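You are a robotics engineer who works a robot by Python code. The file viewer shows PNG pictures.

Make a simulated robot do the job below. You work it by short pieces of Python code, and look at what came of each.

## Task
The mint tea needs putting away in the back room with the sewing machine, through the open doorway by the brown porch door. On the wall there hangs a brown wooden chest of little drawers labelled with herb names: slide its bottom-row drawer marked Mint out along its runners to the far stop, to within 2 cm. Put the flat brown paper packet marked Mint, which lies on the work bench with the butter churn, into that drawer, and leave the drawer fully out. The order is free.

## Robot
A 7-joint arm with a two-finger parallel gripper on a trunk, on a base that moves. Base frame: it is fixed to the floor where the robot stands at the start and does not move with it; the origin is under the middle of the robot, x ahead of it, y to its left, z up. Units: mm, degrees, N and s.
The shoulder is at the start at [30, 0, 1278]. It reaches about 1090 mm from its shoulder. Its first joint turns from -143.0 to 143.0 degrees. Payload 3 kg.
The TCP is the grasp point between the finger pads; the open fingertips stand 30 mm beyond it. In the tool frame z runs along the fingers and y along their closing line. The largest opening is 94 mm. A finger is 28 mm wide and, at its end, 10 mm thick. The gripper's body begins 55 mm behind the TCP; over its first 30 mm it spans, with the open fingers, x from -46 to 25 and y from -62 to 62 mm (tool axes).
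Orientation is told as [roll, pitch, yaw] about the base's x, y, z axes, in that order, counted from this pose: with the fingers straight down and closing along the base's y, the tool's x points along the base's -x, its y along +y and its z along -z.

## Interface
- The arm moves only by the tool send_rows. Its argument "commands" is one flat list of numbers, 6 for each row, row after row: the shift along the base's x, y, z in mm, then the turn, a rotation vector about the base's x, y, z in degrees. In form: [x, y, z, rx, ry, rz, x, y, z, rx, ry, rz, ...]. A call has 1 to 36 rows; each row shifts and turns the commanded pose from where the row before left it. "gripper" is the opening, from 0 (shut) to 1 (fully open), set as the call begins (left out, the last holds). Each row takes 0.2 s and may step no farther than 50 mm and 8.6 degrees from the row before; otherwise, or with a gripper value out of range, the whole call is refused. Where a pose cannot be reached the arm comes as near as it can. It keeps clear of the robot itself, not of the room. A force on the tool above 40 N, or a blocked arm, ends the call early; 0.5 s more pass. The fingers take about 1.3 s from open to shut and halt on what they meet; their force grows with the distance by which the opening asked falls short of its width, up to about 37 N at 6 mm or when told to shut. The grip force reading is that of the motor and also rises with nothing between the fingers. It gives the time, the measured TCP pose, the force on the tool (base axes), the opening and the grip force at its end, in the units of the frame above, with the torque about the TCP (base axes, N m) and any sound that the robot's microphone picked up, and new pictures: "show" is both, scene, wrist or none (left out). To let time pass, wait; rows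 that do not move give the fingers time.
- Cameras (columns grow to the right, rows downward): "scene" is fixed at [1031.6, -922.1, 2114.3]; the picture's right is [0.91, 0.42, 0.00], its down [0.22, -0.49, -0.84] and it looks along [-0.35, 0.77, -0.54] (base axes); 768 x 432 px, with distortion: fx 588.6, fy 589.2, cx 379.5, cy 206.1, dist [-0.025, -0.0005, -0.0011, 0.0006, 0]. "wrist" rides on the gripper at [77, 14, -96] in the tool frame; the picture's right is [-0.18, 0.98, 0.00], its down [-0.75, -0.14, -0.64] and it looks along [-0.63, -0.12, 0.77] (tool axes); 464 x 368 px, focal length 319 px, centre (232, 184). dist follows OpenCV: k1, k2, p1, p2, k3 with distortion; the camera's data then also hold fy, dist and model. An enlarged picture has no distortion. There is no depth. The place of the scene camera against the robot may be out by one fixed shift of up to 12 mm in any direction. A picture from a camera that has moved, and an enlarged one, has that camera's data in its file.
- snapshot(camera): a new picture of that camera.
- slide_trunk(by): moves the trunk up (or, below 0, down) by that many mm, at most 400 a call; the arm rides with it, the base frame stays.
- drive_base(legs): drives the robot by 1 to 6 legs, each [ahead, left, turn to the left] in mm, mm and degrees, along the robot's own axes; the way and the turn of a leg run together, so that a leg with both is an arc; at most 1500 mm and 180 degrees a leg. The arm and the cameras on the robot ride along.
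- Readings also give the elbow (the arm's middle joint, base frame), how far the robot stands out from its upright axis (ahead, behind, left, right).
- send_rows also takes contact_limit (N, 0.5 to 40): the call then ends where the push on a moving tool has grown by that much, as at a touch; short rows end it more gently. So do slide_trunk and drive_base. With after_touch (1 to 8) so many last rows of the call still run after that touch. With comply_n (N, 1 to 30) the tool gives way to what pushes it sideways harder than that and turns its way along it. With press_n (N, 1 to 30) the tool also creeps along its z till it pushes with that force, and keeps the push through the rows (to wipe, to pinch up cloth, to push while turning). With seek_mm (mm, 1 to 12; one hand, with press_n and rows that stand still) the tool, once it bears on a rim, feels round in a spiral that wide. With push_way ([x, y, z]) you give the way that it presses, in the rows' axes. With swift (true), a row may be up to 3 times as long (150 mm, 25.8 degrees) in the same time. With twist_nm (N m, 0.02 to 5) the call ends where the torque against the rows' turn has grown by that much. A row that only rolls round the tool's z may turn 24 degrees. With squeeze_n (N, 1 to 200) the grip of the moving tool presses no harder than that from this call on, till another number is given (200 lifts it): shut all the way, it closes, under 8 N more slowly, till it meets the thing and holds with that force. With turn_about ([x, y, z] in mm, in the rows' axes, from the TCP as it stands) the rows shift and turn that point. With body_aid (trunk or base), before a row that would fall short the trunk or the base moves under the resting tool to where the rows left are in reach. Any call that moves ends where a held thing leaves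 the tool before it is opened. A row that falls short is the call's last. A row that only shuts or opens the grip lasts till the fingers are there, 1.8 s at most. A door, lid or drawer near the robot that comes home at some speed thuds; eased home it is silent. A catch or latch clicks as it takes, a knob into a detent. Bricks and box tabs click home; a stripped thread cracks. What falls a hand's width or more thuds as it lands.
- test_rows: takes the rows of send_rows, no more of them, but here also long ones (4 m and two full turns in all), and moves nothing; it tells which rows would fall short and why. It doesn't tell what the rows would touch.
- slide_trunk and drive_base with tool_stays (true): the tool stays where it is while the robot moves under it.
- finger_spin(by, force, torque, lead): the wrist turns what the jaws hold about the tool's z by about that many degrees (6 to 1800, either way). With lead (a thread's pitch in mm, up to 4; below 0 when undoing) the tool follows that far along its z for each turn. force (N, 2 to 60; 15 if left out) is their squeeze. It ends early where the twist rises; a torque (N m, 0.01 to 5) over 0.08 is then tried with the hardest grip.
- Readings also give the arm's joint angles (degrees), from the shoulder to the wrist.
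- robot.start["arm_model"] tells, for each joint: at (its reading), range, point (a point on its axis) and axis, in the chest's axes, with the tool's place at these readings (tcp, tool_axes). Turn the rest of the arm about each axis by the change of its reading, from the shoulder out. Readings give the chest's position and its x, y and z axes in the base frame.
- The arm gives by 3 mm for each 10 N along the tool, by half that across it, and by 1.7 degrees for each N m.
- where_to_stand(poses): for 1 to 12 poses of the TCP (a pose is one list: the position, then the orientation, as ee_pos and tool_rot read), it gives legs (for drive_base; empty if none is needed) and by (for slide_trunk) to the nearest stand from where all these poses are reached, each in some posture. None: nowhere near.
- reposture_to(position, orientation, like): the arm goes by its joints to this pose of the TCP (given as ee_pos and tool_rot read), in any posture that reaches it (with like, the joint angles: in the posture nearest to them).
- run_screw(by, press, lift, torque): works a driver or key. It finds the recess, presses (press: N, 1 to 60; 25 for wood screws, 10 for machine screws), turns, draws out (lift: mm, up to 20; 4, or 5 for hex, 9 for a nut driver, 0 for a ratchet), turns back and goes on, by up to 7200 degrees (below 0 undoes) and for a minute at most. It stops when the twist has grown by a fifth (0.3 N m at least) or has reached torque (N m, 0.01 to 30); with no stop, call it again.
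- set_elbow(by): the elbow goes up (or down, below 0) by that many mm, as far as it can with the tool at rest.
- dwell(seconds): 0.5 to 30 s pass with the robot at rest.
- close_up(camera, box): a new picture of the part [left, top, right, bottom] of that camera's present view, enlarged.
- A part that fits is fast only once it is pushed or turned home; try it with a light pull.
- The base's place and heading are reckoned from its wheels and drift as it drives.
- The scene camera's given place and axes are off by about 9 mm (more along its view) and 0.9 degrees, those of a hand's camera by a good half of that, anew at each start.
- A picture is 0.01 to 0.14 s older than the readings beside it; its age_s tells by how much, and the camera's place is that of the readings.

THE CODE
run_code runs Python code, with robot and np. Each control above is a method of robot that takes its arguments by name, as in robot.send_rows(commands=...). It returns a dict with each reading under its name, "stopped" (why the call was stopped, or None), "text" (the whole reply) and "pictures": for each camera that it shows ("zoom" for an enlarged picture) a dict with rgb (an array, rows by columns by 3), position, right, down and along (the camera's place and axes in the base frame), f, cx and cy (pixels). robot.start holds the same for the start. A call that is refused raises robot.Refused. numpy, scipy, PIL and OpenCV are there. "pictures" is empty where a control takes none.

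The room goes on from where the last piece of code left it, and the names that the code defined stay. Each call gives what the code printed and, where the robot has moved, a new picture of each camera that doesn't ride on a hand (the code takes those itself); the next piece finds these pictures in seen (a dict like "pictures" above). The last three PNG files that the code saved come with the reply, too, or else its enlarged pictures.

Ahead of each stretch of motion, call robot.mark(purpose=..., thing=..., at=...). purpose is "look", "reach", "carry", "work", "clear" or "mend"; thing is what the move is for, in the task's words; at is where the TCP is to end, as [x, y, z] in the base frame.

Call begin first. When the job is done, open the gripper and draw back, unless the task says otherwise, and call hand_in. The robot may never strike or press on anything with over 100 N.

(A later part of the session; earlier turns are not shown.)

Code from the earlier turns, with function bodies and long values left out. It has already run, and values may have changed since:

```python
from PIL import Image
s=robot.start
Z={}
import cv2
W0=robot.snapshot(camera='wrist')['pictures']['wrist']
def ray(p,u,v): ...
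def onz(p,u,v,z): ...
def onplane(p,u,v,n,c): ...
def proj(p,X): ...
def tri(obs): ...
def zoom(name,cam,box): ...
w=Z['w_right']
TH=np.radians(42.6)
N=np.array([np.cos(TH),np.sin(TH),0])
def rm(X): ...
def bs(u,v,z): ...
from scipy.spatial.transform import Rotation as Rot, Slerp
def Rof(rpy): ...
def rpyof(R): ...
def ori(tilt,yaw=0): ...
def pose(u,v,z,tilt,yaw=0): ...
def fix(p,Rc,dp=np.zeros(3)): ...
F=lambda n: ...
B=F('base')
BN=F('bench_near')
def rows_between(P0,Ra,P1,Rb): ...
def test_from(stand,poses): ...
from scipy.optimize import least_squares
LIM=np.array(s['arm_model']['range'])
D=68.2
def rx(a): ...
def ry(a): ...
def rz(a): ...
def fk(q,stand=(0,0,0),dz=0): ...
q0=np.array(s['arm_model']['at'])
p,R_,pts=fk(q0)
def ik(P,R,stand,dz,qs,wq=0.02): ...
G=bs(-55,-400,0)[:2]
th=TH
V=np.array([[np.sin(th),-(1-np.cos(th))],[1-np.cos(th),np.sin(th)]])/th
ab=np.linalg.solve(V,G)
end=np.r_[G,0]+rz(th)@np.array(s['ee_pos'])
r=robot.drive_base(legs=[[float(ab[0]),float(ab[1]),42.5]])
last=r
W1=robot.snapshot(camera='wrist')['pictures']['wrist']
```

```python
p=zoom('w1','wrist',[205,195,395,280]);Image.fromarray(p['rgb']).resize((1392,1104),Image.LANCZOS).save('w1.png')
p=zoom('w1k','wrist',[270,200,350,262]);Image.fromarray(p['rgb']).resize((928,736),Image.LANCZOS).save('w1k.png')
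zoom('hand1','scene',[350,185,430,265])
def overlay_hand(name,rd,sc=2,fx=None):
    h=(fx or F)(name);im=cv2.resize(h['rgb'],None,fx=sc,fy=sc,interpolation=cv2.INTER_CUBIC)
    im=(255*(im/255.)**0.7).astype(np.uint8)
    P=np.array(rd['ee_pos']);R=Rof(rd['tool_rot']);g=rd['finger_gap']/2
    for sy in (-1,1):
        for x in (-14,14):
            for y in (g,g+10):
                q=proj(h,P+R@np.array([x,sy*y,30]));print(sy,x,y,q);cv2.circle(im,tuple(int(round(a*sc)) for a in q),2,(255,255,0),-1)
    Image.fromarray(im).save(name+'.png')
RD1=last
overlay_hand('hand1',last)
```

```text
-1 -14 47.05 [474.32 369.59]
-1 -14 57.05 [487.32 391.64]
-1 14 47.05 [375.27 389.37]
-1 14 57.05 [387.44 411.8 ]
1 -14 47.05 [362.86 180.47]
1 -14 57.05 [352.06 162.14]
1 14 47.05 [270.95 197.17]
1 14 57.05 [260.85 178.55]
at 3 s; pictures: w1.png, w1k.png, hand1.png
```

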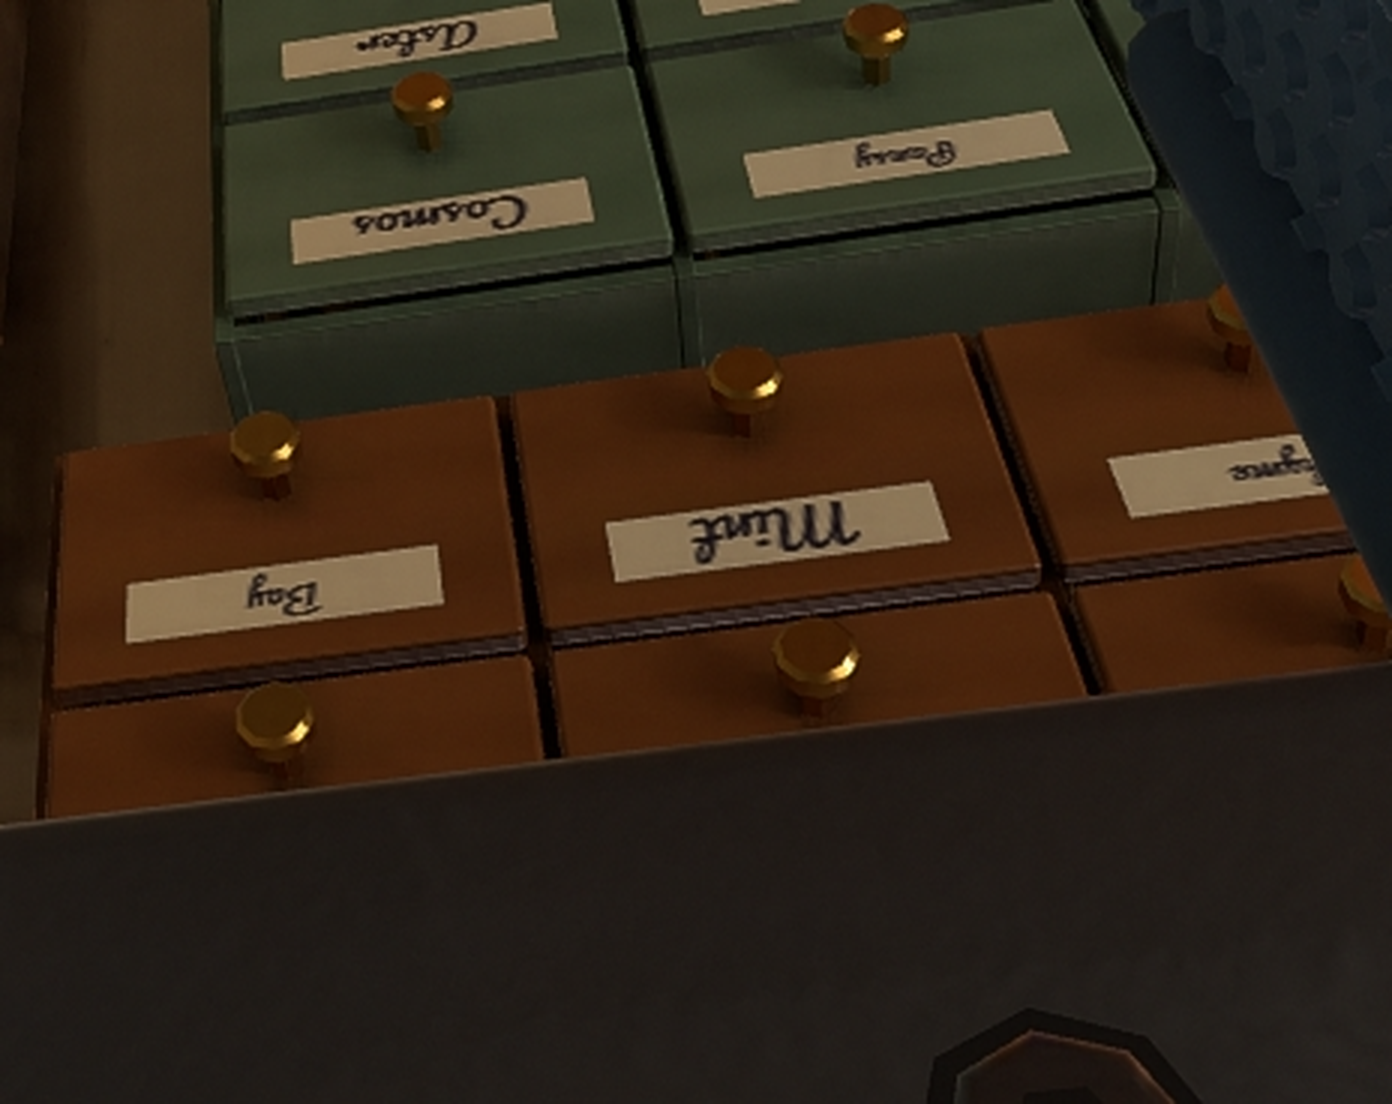

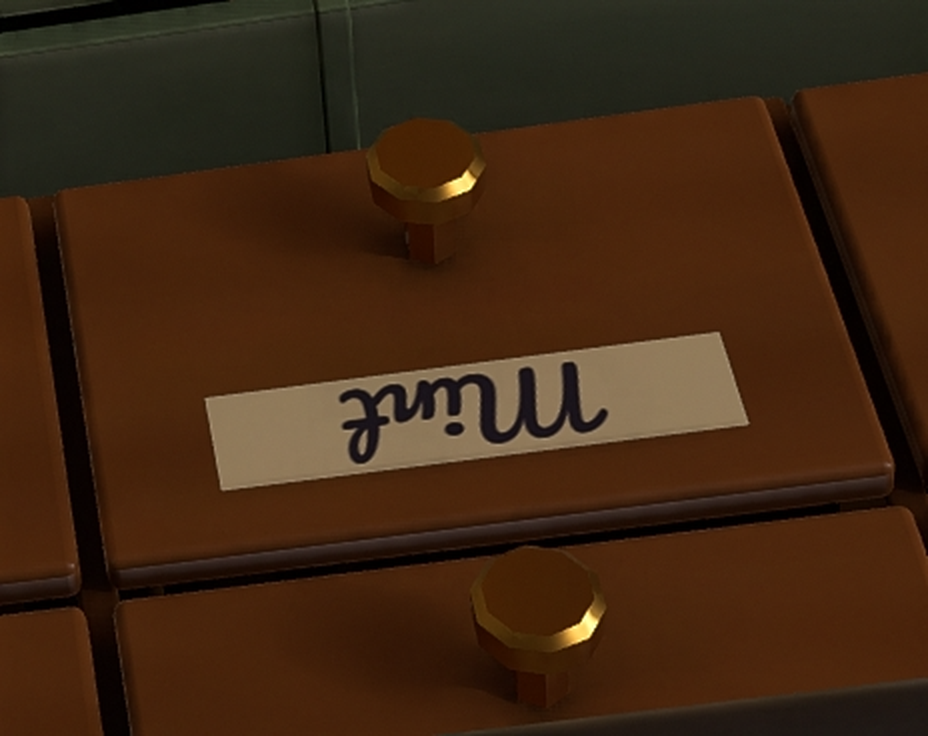

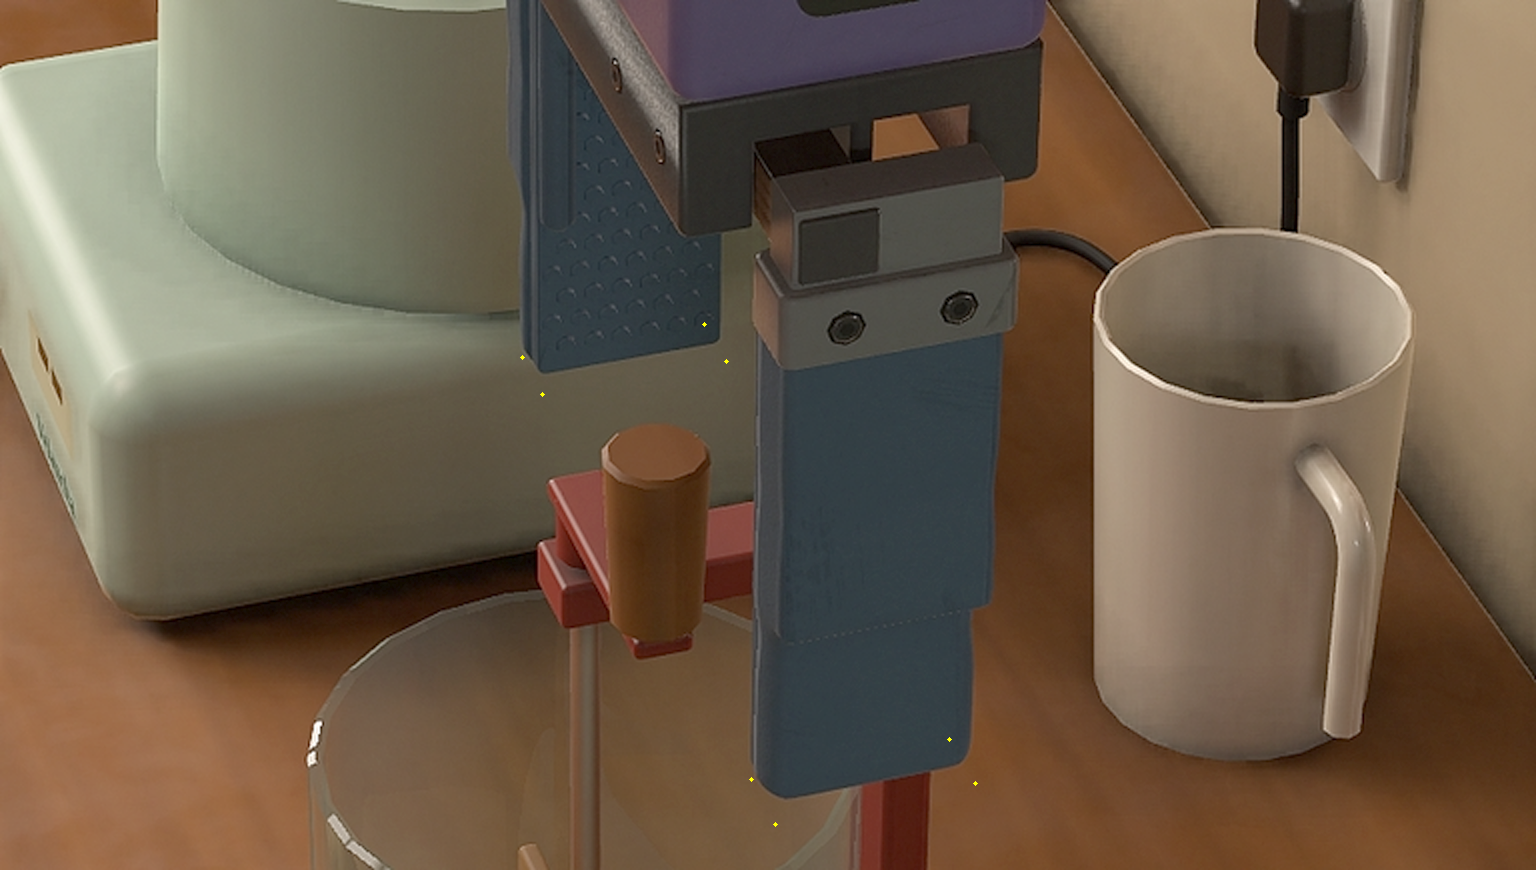

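```python
M=F('mint');wk=Z['w1k']
pairs=dict(knob=((283,303),(425/2,152/2)),ginger=((318,132),(538/2,590/2)),labTL=((295,145),(749/2,424/2)),labBL=((287,179),(719/2,332/2)),labTR=((407,275),(221/2,490/2)),labBR=((398,310),(205/2,398/2)))
for k,(a,b_) in pairs.items():
    X,e=tri([(M,*a),(wk,*b_)]);print(k,rm(X),np.round(e,1))
w1=Z['w1']
print([rm(onz(w1,a/3,b_/3,1372)) for a,b_ in [(55,688),(522,634),(552,630),(1038,570),(1070,568),(1340,532)]])
print([rm(onplane(wk,a/2,b_/2,N,730)) for a,b_ in [(54,190),(765,97),(893,465),(110,570)]])
print([rm(onplane(wk,a/2,b_/2,N,710)) for a,b_ in [(366,168),(488,160)]])
```

```text
knob [ 723.88 -618.54 1298.89] [2.7 2.7]
ginger [ 725.16 -618.1  1382.43] [1.2 1.2]
labTL [ 746.89 -578.19 1339.75] [1.3 1.3]
labBL [ 745.9  -578.41 1322.67] [1.9 1.9]
labTR [ 744.5  -658.39 1342.63] [1.2 1.2]
labBR [ 743.93 -658.29 1325.25] [1.7 1.7]
[array([ 722.08, -791.88, 1372.  ]), array([ 721.47, -682.66, 1372.  ]), array([ 721.24, -675.8 , 1372.  ]), array([ 719.31, -567.94, 1372.  ]), array([ 719.87, -561.  , 1372.  ]), array([ 717.92, -503.7 , 1372.  ])]
[array([ 730.  , -677.62, 1287.67]), array([ 730.  , -563.98, 1286.63]), array([ 730.  , -564.38, 1362.34]), array([ 730.  , -677.26, 1365.41])]
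[array([ 710.  , -630.2 , 1310.44]), array([ 710.  , -612.01, 1311.91])]
at 3 s; pictures: none, as the robot has not moved
```

```python
from scipy.interpolate import CubicSpline, PchipInterpolator
CUR=dict(P=np.array(last['ee_pos']),R=Rof(last['tool_rot']))
def plan(poses,step=45,astep=7.5,start=None):
    st=start or CUR
    Ps=[st['P']]+[np.array(p[:3]) for p in poses];Rs=[st['R']]+[Rof(p[3:]) for p in poses]
    L=[0]
    for i in range(len(poses)):
        L.append(L[-1]+max(np.linalg.norm(Ps[i+1]-Ps[i])/step,np.degrees(Rot.from_matrix(Rs[i+1]@Rs[i].T).magnitude())/astep,1e-3))
    L=np.array(L);sp=PchipInterpolator(L,np.array([rm(p) for p in Ps]));sl=Slerp(L,Rot.from_matrix(np.array(Rs)))
    n=max(int(np.ceil(L[-1]))+1,2)
    while True:
        w_=np.ones(n)
        if n>2:w_[0]=w_[-1]=0.5
        t=np.clip(np.r_[0,np.cumsum(w_)]/w_.sum()*L[-1],0,L[-1])
        PP=np.array([bs(*a) for a in sp(t)]);RR=sl(t).as_matrix()
        rows=np.array([rows_between(PP[i],RR[i],PP[i+1],RR[i+1]) for i in range(n)])
        if np.linalg.norm(rows[:,:3],axis=1).max()<49.5 and np.linalg.norm(rows[:,3:],axis=1).max()<8.5:break
        n+=1
    return rows,PP,RR
def flat(rows): return [float(a) for a in np.array(rows).ravel()]
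def brief(r):
    print('stopped',r['stopped'],'| room',rm(r['ee_pos']),'rot',r['tool_rot'],'F(room)',rm(r['force']),'gap',r['finger_gap'],'grip',r['grip_force'],'q',r['joint angles'])
def go(poses,step=45,astep=7.5,**kw):
    global last
    rows,PP,RR=plan(poses,step,astep)
    t=robot.test_rows(commands=flat(rows))['text']
    if 'fall short: row' in t: print('NOT RUN',t);return None
    r=robot.send_rows(commands=flat(rows),**kw);last=r
    if r['stopped']: CUR.update(P=np.array(r['ee_pos']),R=Rof(r['tool_rot']))
    else: CUR.update(P=PP[-1],R=RR[-1])
    brief(r);return r
def wsnap(name,gamma=0.75):
    p=robot.snapshot(camera='wrist')['pictures']['wrist'];Z[name]=p
    Image.fromarray((255*(p['rgb']/255.)**gamma).astype(np.uint8)).resize((928,736),Image.LANCZOS).save(name+'.png');return p
pre=pose(650,-618,1322,65)
rows,_,_=plan([pre]);print(len(rows),robot.test_rows(commands=flat(rows))['text'])
robot.mark(purpose='reach',thing='knob of the drawer marked Mint',at=pre[:3])
r=go([pre],gripper=0.48)
wsnap('w2')
```

```text
11 every row is in reach
stopped None | room [ 625.07 -626.54 1348.4 ] rot [0.5, -59.3, 42.3] F(room) [0.11 0.85 0.2 ] gap 45.4 grip 0.0 q [1.0, 10.2, 35.5, 23.0, -11.9, -0.5, -59.4]
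at 6 s; pictures: scene, w2.png
```

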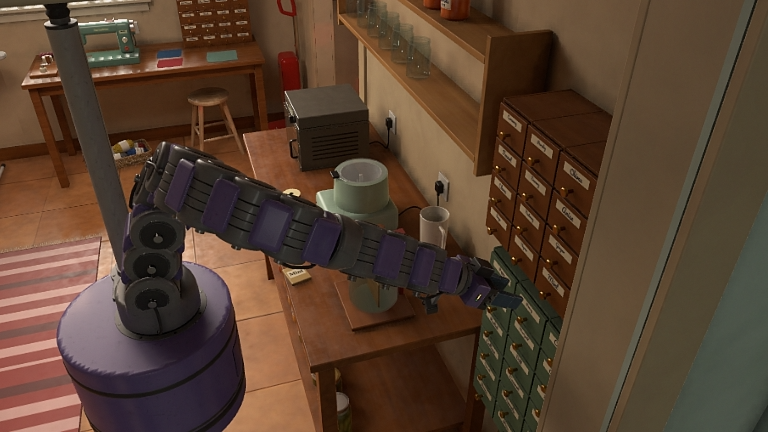

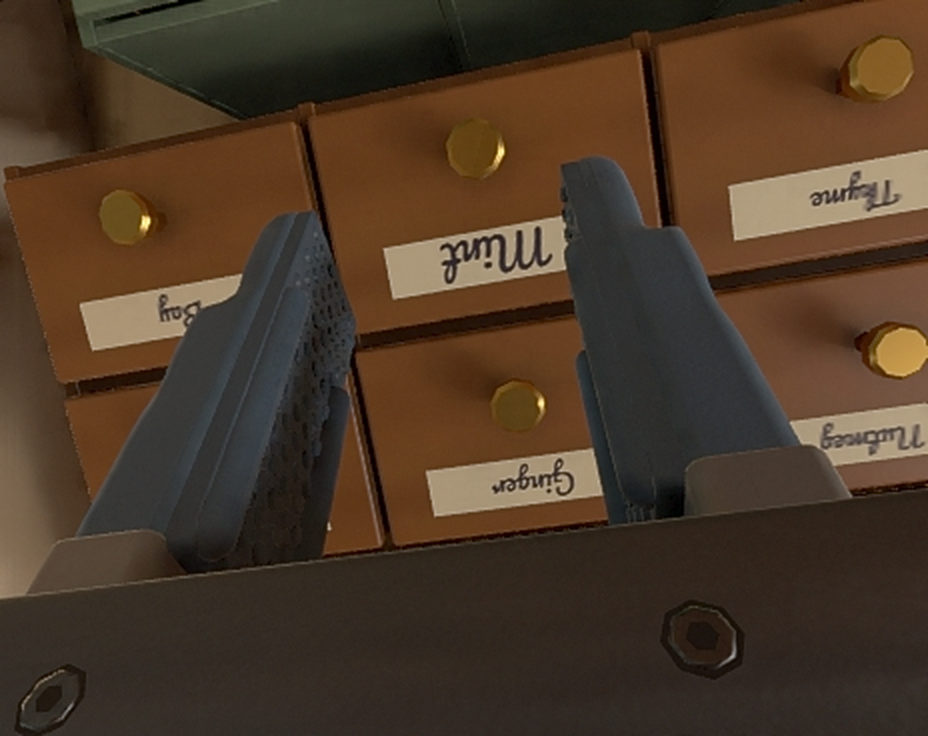

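```python
print(r['text'])
p=zoom('w2k','wrist',[140,10,340,170]);Image.fromarray(p['rgb']).resize((928,736),Image.LANCZOS).save('w2k.png')
print(p['position'],Z['w2']['position'])
RD2=last
zoom('hand2','scene',[470,250,550,330]);overlay_hand('hand2',last)
```

```text
time_s: 6.0
ee_pos: [884.2, -38.1, 1348.4]
tool_rot: [0.5, -59.3, 42.3]
force: [-0.5, 0.7, 0.2]
torque: [0.02, 0.02, -0.01]
finger_gap: 45.4
grip_force: 0.0
joint angles: [1.0, 10.2, 35.5, 23.0, -11.9, -0.5, -59.4]
elbow: [595.9, -311.9, 1586.0]
out of reach, approached as far as the arm can: row 10 (row 10: joint 3 at its end (1 is at the shoulder); short by 14.0 mm and 2.0 degrees)
joints allow a turn about the tool's z of: [260.0, -240.0]
trunk travel left (down, up): [-369.0, 21.0]
robot x, y, heading: [229.8, -330.8, 43.1]
stands out: [710.0, 298.0, 265.0, 309.0]
chest position: [233.6, -329.1, 1361.0]
chest axes: [[0.7324, 0.6808, -0.0022], [-0.6808, 0.7324, 0.0012], [0.0024, 0.0006, 1.0]]
[ 786.  -109.6 1331. ] [ 786.  -109.6 1331. ]
-1 -14 22.7 [452.14 251.8 ]
-1 -14 32.7 [466.23 270.16]
-1 14 22.7 [407.51 310.14]
-1 14 32.7 [421.17 328.75]
1 -14 22.7 [390.53 171.56]
1 -14 32.7 [377.47 154.54]
1 14 22.7 [347.77 228.78]
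1 14 32.7 [335.09 211.52]
at 6 s; pictures: w2k.png, hand2.png
```

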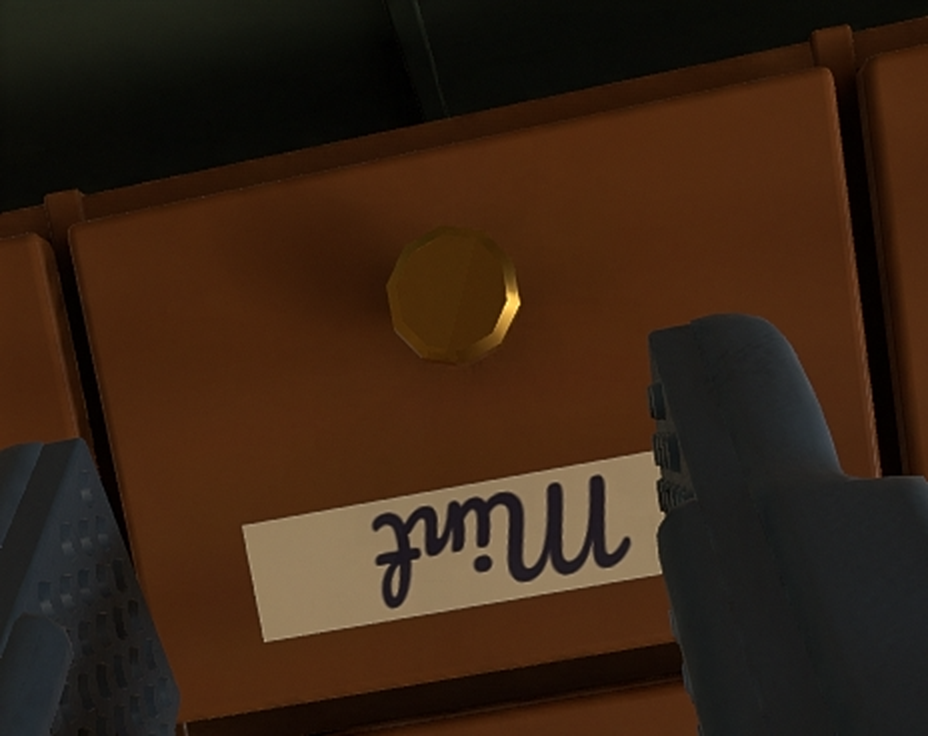

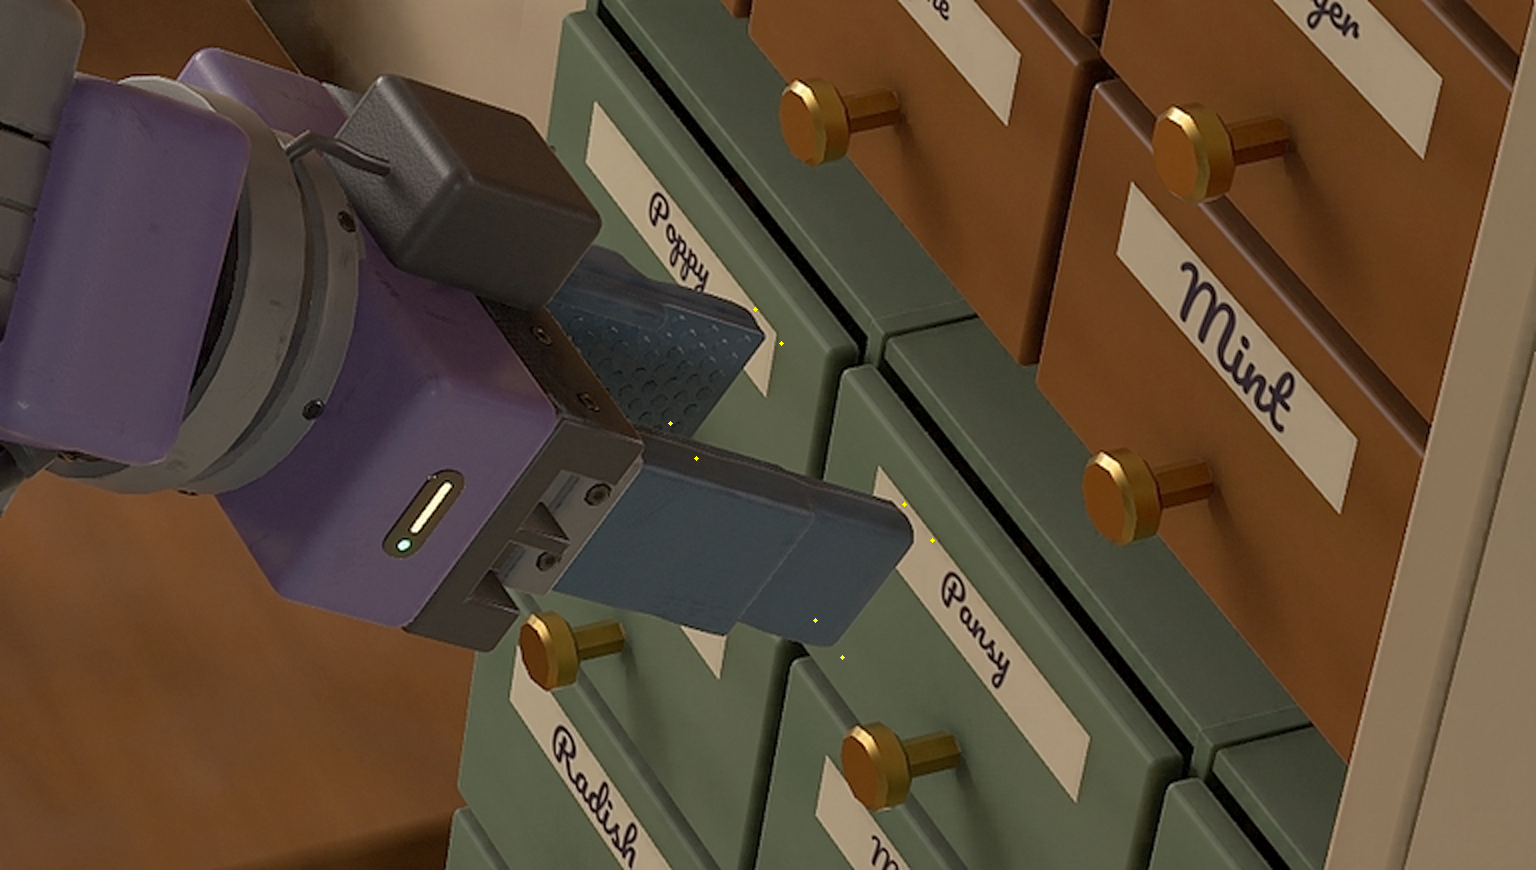

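```python
w2=Z['w2'];w2k=Z['w2k'];h2=Z['hand2'];h1=Z['hand1']
# observations: name -> list of (kind, picture, reading, u, v)
OBS={
 'knob':[('s',h2,None,1106/2,497/2),('w',wk,RD1,425/2,152/2),('w',w2k,RD2,452/2,295/2)],
 'ginger':[('s',h2,None,1178/2,156/2),('w',wk,RD1,538/2,590/2),('w',w2,RD2,517/2,406/2)],
 'thyme':[('s',h2,None,801/2,124/2),('w',w2,RD2,883/2,67/2)],
 'labTL':[('s',h2,None,1132/2,182/2),('w',wk,RD1,749/2,424/2)],
 'labBL':[('s',h2,None,1117/2,252/2),('w',wk,RD1,719/2,332/2)],
 'labTR':[('s',h2,None,1358/2,440/2),('w',wk,RD1,221/2,490/2),('w',w2k,RD2,264/2,642/2)],
 'labBR':[('s',h2,None,1340/2,513/2),('w',wk,RD1,205/2,398/2),('w',w2k,RD2,242/2,525/2)],
 'pansy':[('s',h2,None,860/2,768/2),('w',w1,RD1,875/3,21/3)],
 'pansyTL':[('s',h2,None,879/2,467/2),('w',w1,RD1,1070/3,152/3)],
 'pansyTR':[('s',h2,None,1089/2,737/2),('w',w1,RD1,754/3,197/3)],
}
# fingertip inner corners: (kind,pic,reading,x,side,u,v)
TIPS=[('s',h1,RD1,-14,1,720/2,342/2),('s',h1,RD1,14,1,540/2,375/2),('s',h2,RD2,-14,1,766/2,337/2),
      ('w',W1,RD1,14,-1,196/2,233/2),('w',W1,RD1,-14,-1,251/2,338/2),('w',W1,RD1,14,1,696/2,138/2),('w',W1,RD1,-14,1,692/2,268/2),
      ('w',w2,RD2,14,-1,316/2,210/2),('w',w2,RD2,14,1,560/2,164/2)]
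def cam(kind,p,rd,x):
    if kind=='s': return fix(p,Rot.from_rotvec(np.radians(x[0:3])).as_matrix(),x[3:6])
    R=Rof(rd['tool_rot']);return fix(p,Rot.from_rotvec(R@np.radians(x[6:9])).as_matrix(),R@x[9:12])
def BA():
    names=list(OBS)
    def f(x):
        res=[x[0:3]/0.6,x[3:6]/8,x[6:9]/0.35,x[9:12]/3,[(x[12]-29)/1.5]]
        def add(c,u,v,X,sig):
            o,d=ray(c,u,v);res.append(np.cross(X-o,d)/sig)
        for i,n in enumerate(names):
            for k,p,rd,u,v in OBS[n]: add(cam(k,p,rd,x),u,v,x[13+3*i:16+3*i],0.8)
        for k,p,rd,tx,sd,u,v in TIPS:
            add(cam(k,p,rd,x),u,v,np.array(rd['ee_pos'])+Rof(rd['tool_rot'])@np.array([tx,sd*rd['finger_gap']/2,x[12]]),1.0)
        return np.concatenate(res)
    x0=np.r_[np.zeros(12),29,np.concatenate([tri([(o[1],o[3],o[4]) for o in OBS[n]])[0] for n in names])]
    q=least_squares(f,x0);print('cam',q.x[:13],'rms',np.sqrt(np.mean(q.fun**2)),'max',abs(q.fun).max())
    PT={n:q.x[13+3*i:16+3*i] for i,n in enumerate(names)}
    for n in names:print(n,rm(PT[n]))
    return q.x[:13],PT
CX,PT=BA()
ST=last['robot x, y, heading'];qn=np.array(last['joint angles'])
print(fk(qn,ST)[0],last['ee_pos'],fk(qn,ST)[2][9])
for j3 in (35,30,20,10,0,-10):
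    L0=LIM.copy();LIM[2]=[j3-.1,j3+.1]
    out=[]
    for ps in [last['ee_pos']+last['tool_rot'],pose(708,-618,1308,65),pose(580,-618,1308,65),pose(550,-618,1330,60)]:
        q,e=ik(np.array(ps[:3]),Rof(ps[3:]),ST,0,np.array([20,5,j3,25,0,0,-20.]),0.001);out.append((np.round(q).tolist(),round(e),round(fk(q,ST)[2][9][2])))
    LIM[:]=L0;print(j3,out)
```

```text
cam [ -0.67  -0.15   0.09   1.88  -3.59   0.73  -0.22  -0.22   0.23 -12.57
  -0.86   9.38  26.95] rms 0.6290895627593427 max 4.19149134616613
knob [ 723.15 -621.97 1302.41]
ginger [ 724.27 -621.85 1384.74]
thyme [ 724.27 -502.56 1301.42]
labTL [ 745.03 -583.23 1343.81]
labBL [ 744.56 -583.31 1326.48]
labTR [ 745.03 -660.58 1344.1 ]
labBR [ 744.95 -660.45 1326.13]
pansy [ 720.98 -563.73 1179.46]
pansyTL [ 743.77 -520.65 1218.96]
pansyTR [ 743.2  -605.31 1220.02]
[ 881.24  -40.76 1352.11] [884.2, -38.1, 1348.4] [ 594.09 -312.74 1587.92]
35 [([1.0, 11.0, 35.0, 23.0, -47.0, -0.0, -23.0], 0, 1587), ([-14.0, 17.0, 35.0, 16.0, -100.0, -6.0, 43.0], 0, 1538), ([14.0, 12.0, 35.0, 28.0, -43.0, -7.0, -37.0], 0, 1548), ([19.0, 10.0, 35.0, 30.0, -14.0, -5.0, -66.0], 0, 1575)]
30 [([6.0, 11.0, 30.0, 24.0, -60.0, -2.0, -3.0], 0, 1601), ([-7.0, 17.0, 30.0, 18.0, -83.0, -6.0, 30.0], 0, 1548), ([17.0, 12.0, 30.0, 29.0, -45.0, -8.0, -28.0], 0, 1563), ([21.0, 10.0, 30.0, 30.0, -28.0, -6.0, -44.0], 0, 1592)]
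20 [([14.0, 12.0, 20.0, 25.0, -60.0, -5.0, 11.0], 0, 1624), ([5.0, 17.0, 20.0, 21.0, -62.0, -8.0, 20.0], 0, 1564), ([23.0, 13.0, 20.0, 30.0, -45.0, -11.0, -13.0], 0, 1589), ([25.0, 11.0, 20.0, 31.0, -41.0, -8.0, -17.0], 0, 1621)]
10 [([22.0, 13.0, 10.0, 26.0, -57.0, -8.0, 22.0], 0, 1640), ([15.0, 18.0, 10.0, 22.0, -50.0, -10.0, 21.0], 0, 1575), ([28.0, 13.0, 10.0, 30.0, -42.0, -14.0, -0.0], 0, 1607), ([29.0, 11.0, 10.0, 31.0, -45.0, -11.0, 2.0], 0, 1642)]
0 [([29.0, 13.0, 0.0, 26.0, -53.0, -10.0, 33.0], 0, 1646), ([24.0, 18.0, 0.0, 22.0, -43.0, -11.0, 27.0], 0, 1579), ([32.0, 13.0, 0.0, 31.0, -38.0, -17.0, 12.0], 0, 1615), ([33.0, 11.0, 0.0, 31.0, -44.0, -14.0, 17.0], 0, 1651)]
-10 [([36.0, 13.0, -10.0, 26.0, -48.0, -13.0, 44.0], 0, 1643), ([34.0, 18.0, -10.0, 22.0, -36.0, -12.0, 35.0], 0, 1577), ([36.0, 13.0, -10.0, 31.0, -32.0, -19.0, 24.0], 0, 1612), ([36.0, 11.0, -10.0, 31.0, -40.0, -17.0, 31.0], 0, 1647)]
at 6 s; pictures: none, as the robot has not moved
```

```python
robot.mark(purpose='mend',thing='elbow posture for pulling the drawer marked Mint',at=last['ee_pos'])
r=robot.set_elbow(by=58);last=r;print(r['text']);brief(r)
```

```text
time_s: 8.9
ee_pos: [885.0, -38.6, 1347.3]
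tool_rot: [0.5, -59.3, 42.3]
force: [-0.2, -0.1, -0.8]
torque: [0.03, -0.03, -0.01]
finger_gap: 45.4
grip_force: 0.0
joint angles: [1.1, 10.3, 35.2, 23.0, -21.6, -0.5, -49.2]
elbow: [596.8, -311.4, 1587.3]
trunk travel left (down, up): [-369.0, 21.0]
robot x, y, heading: [229.9, -330.8, 43.1]
stands out: [710.0, 298.0, 265.0, 309.0]
chest position: [233.6, -329.1, 1361.0]
chest axes: [[0.7325, 0.6808, -0.0022], [-0.6808, 0.7325, 0.0011], [0.0023, 0.0006, 1.0]]
stopped None | room [ 625.32 -627.45 1347.3 ] rot [0.5, -59.3, 42.3] F(room) [-0.21  0.06 -0.8 ] gap 45.4 grip 0.0 q [1.1, 10.3, 35.2, 23.0, -21.6, -0.5, -49.2]
at 9 s; pictures: scene
```

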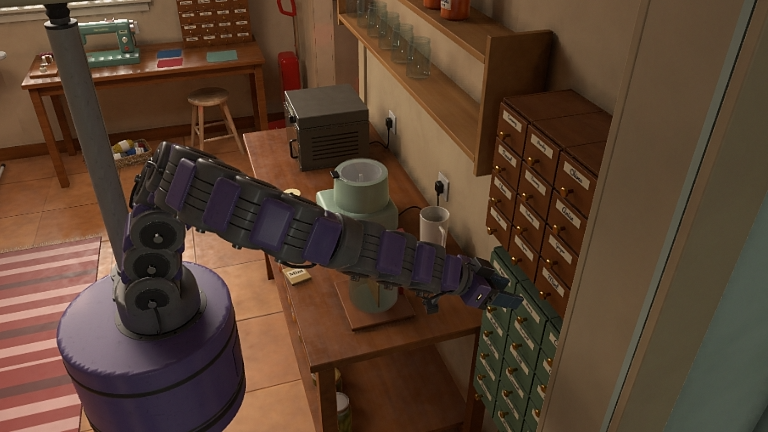

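```python
CUR.update(P=np.array(last['ee_pos']),R=Rof(last['tool_rot']))
qn=np.array(last['joint angles'])
for u in (640,655):
  for j3 in (0,-8):
    ps=pose(u,-622,1311+(708-u)*0.36,65)
    L0=LIM.copy();LIM[2]=[j3-.1,j3+.1]
    q,e=ik(np.array(ps[:3]),Rof(ps[3:]),ST,0,np.array([20,5,j3,25,-40,-10,20.]),0.001);LIM[:]=L0
    print(u,j3,q,e)
    print(np.array([rm((lambda a:a[0]+a[1][:,2]*30)(fk(qn+(q-qn)*t,ST))) for t in np.linspace(0,1,9)]).T)
rows,_,_=plan([pose(670,-622,1320,65),pose(708,-622,1311,65),pose(570,-622,1311,65)],step=15)
print(robot.test_rows(commands=flat(rows)))
```

```text
640 0 [ 28.27  14.16   0.1   26.77 -41.65 -13.18  21.69] 7.013968500815561e-06
[[ 647.67  654.32  660.82  667.03  672.45  676.3   677.54  674.93  667.19]
 [-625.84 -648.05 -662.67 -669.88 -670.2  -664.49 -653.8  -639.26 -622.  ]
 [1336.17 1352.85 1366.97 1376.78 1380.75 1377.73 1367.04 1348.57 1322.8 ]]
640 -8 [ 33.52  13.97  -7.9   26.73 -37.4  -14.7   30.45] 8.056103292750691e-06
[[ 647.67  656.21  664.31  671.92  678.47  682.89  683.67  679.05  667.19]
 [-625.84 -653.54 -671.02 -678.79 -677.98 -670.14 -657.04 -640.45 -622.  ]
 [1336.17 1361.07 1382.22 1396.96 1403.07 1398.97 1383.94 1358.18 1322.8 ]]
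655 0 [ 27.43  14.93   0.1   25.82 -41.74 -12.72  22.72] 7.069195640739123e-06
[[ 647.67  654.61  661.91  669.42  676.65  682.77  686.64  686.92  682.19]
 [-625.84 -650.39 -666.9  -675.4  -676.32 -670.42 -658.67 -642.16 -622.  ]
 [1336.17 1350.94 1363.78 1372.81 1376.35 1373.09 1362.23 1343.53 1317.4 ]]
655 -8 [ 33.15  14.75  -7.9   25.76 -37.32 -14.09  31.  ] 8.1806043360231e-06
[[ 647.67  656.22  664.92  673.75  682.13  688.93  692.5   690.92  682.19]
 [-625.84 -656.44 -676.3  -685.75 -685.74 -677.7  -663.28 -644.19 -622.  ]
 [1336.17 1359.04 1378.91 1392.95 1398.73 1394.5  1379.34 1353.31 1317.4 ]]
{'stopped': None, 'text': 'every row is in reach', 'every row is in reach': '', 'pictures': {}}
at 9 s; pictures: scene
```

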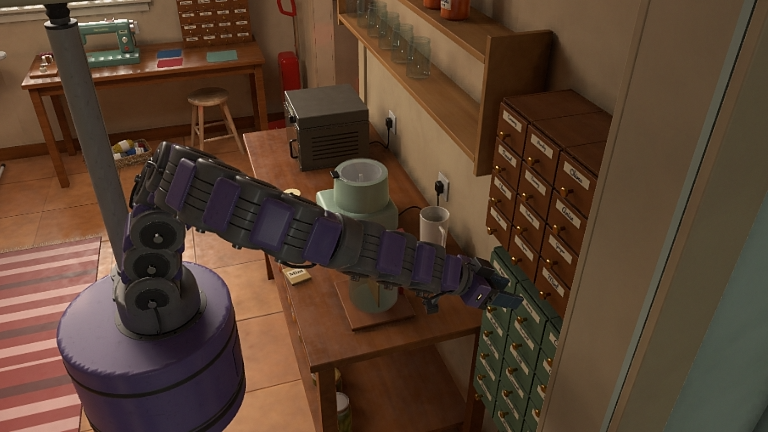

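```python
ps=pose(640,-622,1335,65)
robot.mark(purpose='mend',thing='elbow posture for pulling the drawer marked Mint',at=ps[:3])
r=robot.reposture_to(position=ps[:3],orientation=ps[3:],like=[28.3,14.2,0.1,26.8,-41.6,-13.2,21.7]);last=r;print(r['text']);brief(r)
CUR.update(P=np.array(ps[:3]),R=Rof(ps[3:]))
RD3=last
w3=wsnap('w3')
zoom('hand3','scene',[490,255,570,335]);overlay_hand('hand3',last,fx=lambda n:cam('s',Z[n],None,CX))
for n in ('knob','ginger','thyme'):print(n,2*proj(cam('w',w3,RD3,CX),PT[n]))
```

```text
time_s: 12.0
ee_pos: [903.4, -20.9, 1362.1]
tool_rot: [-2.5, -66.8, 44.4]
force: [0.0, 2.0, 0.7]
torque: [-0.12, 0.04, -0.16]
finger_gap: 45.4
grip_force: 0.1
joint angles: [9.4, 12.5, 24.8, 24.7, -53.0, -6.7, -3.1]
elbow: [611.3, -281.7, 1604.0]
trunk travel left (down, up): [-369.0, 21.0]
robot x, y, heading: [229.9, -330.9, 43.1]
stands out: [737.0, 298.0, 265.0, 305.0]
chest position: [234.1, -329.5, 1360.7]
chest axes: [[0.7325, 0.6808, -0.0023], [-0.6808, 0.7325, 0.0015], [0.0027, 0.0005, 1.0]]
stopped None | room [ 650.84 -626.87 1362.1 ] rot [-2.5, -66.8, 44.4] F(room) [1.35 1.47 0.7 ] gap 45.4 grip 0.1 q [9.4, 12.5, 24.8, 24.7, -53.0, -6.7, -3.1]
-1 -14 22.7 [413.05 166.59]
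-1 -14 32.7 [427.53 184.06]
-1 14 22.7 [376.22 227.95]
-1 14 32.7 [390.3  245.68]
1 -14 22.7 [349.82  90.32]
1 -14 32.7 [336.42  74.16]
1 14 22.7 [314.72 150.49]
1 14 32.7 [301.68 134.07]
knob [464.88  26.5 ]
ginger [510.44 341.44]
thyme [980.27 -77.79]
at 12 s; pictures: scene, w3.png, hand3.png
```

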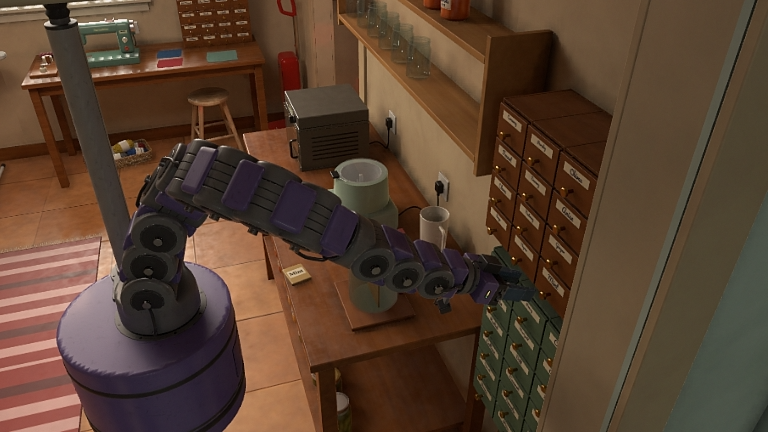

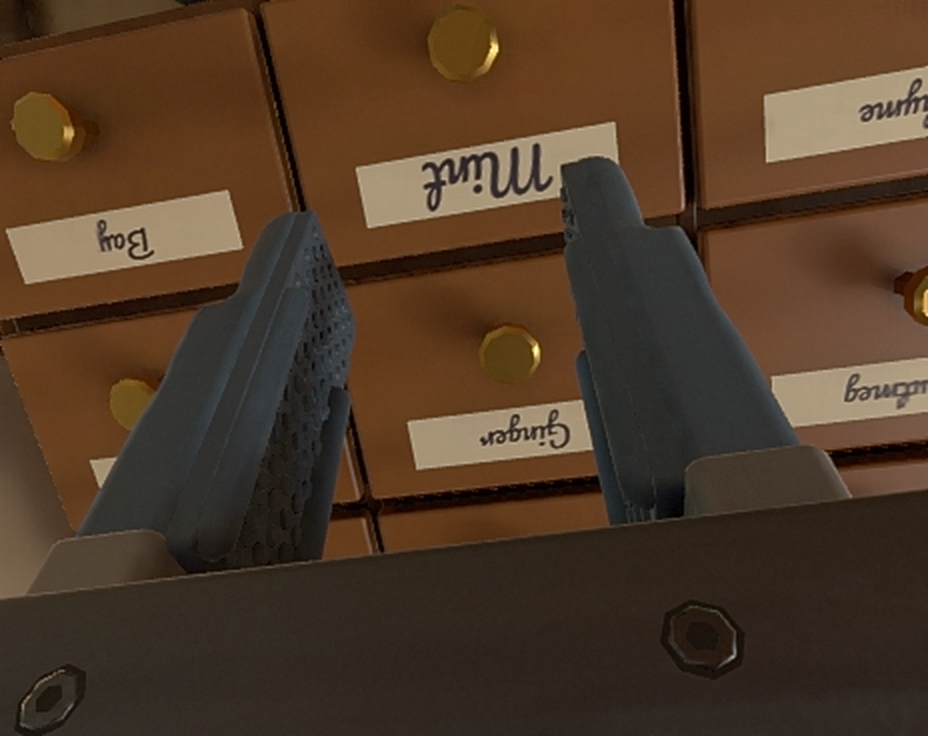

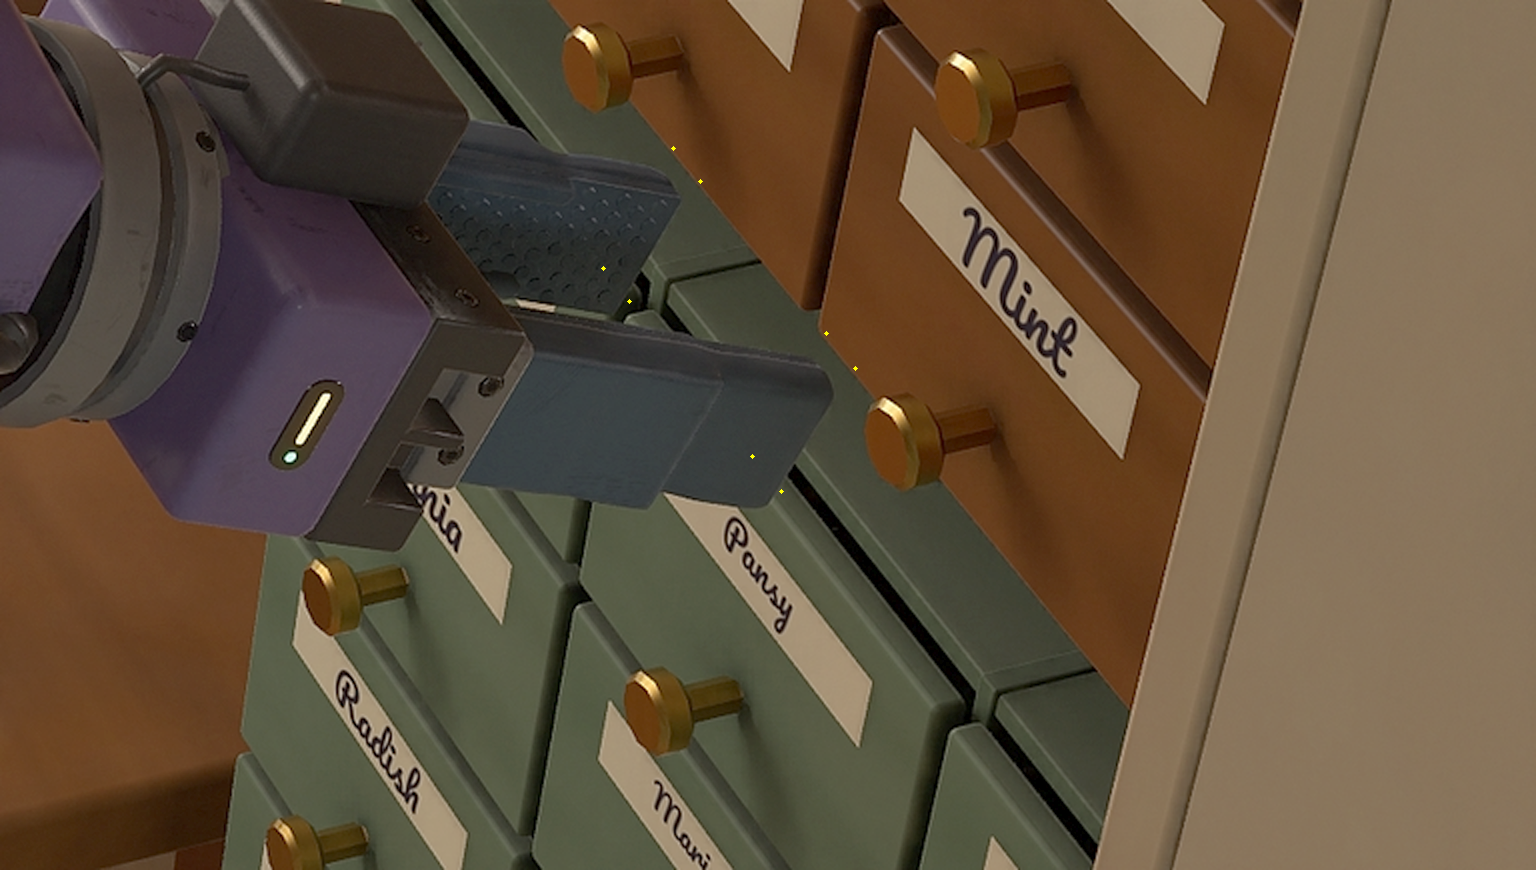

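```python
r=robot.dwell(seconds=0.5);last=r;print(r['text']);brief(r)
RD3=last
w3=wsnap('w3')
zoom('hand3','scene',[490,255,570,335]);overlay_hand('hand3',last,fx=lambda n:cam('s',Z[n],None,CX))
for n in ('knob','ginger','thyme'):print(n,2*proj(cam('w',w3,RD3,CX),PT[n]))
```

```text
time_s: 12.5
ee_pos: [892.0, -24.4, 1334.6]
tool_rot: [0.0, -64.7, 42.7]
force: [-0.3, -0.3, -2.2]
mean force: [-0.69, 0.62, 0.9]
torque: [0.04, -0.09, -0.01]
finger_gap: 45.4
grip_force: 0.0
joint angles: [28.1, 13.8, 0.2, 27.1, -41.8, -13.2, 21.5]
elbow: [612.3, -213.7, 1621.6]
trunk travel left (down, up): [-369.0, 21.0]
robot x, y, heading: [229.7, -330.7, 43.1]
stands out: [725.0, 298.0, 265.0, 284.0]
chest position: [233.8, -327.5, 1361.8]
chest axes: [[0.7321, 0.6812, -0.0027], [-0.6812, 0.7321, 0.0009], [0.0026, 0.0011, 1.0]]
stopped None | room [ 640.08 -621.73 1334.6 ] rot [0.0, -64.7, 42.7] F(room) [-0.42 -0.02 -2.2 ] gap 45.4 grip 0.0 q [28.1, 13.8, 0.2, 27.1, -41.8, -13.2, 21.5]
-1 -14 22.7 [368.05 224.31]
-1 -14 32.7 [382.19 242.22]
-1 14 22.7 [329.61 283.3 ]
-1 14 32.7 [343.35 301.44]
1 -14 22.7 [306.26 146.04]
1 -14 32.7 [293.15 129.43]
1 14 22.7 [269.54 203.95]
1 14 32.7 [256.79 187.11]
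knob [456.97 164.01]
ginger [502.66 433.65]
thyme [904.56  77.27]
at 12 s; pictures: scene, w3.png, hand3.png
```

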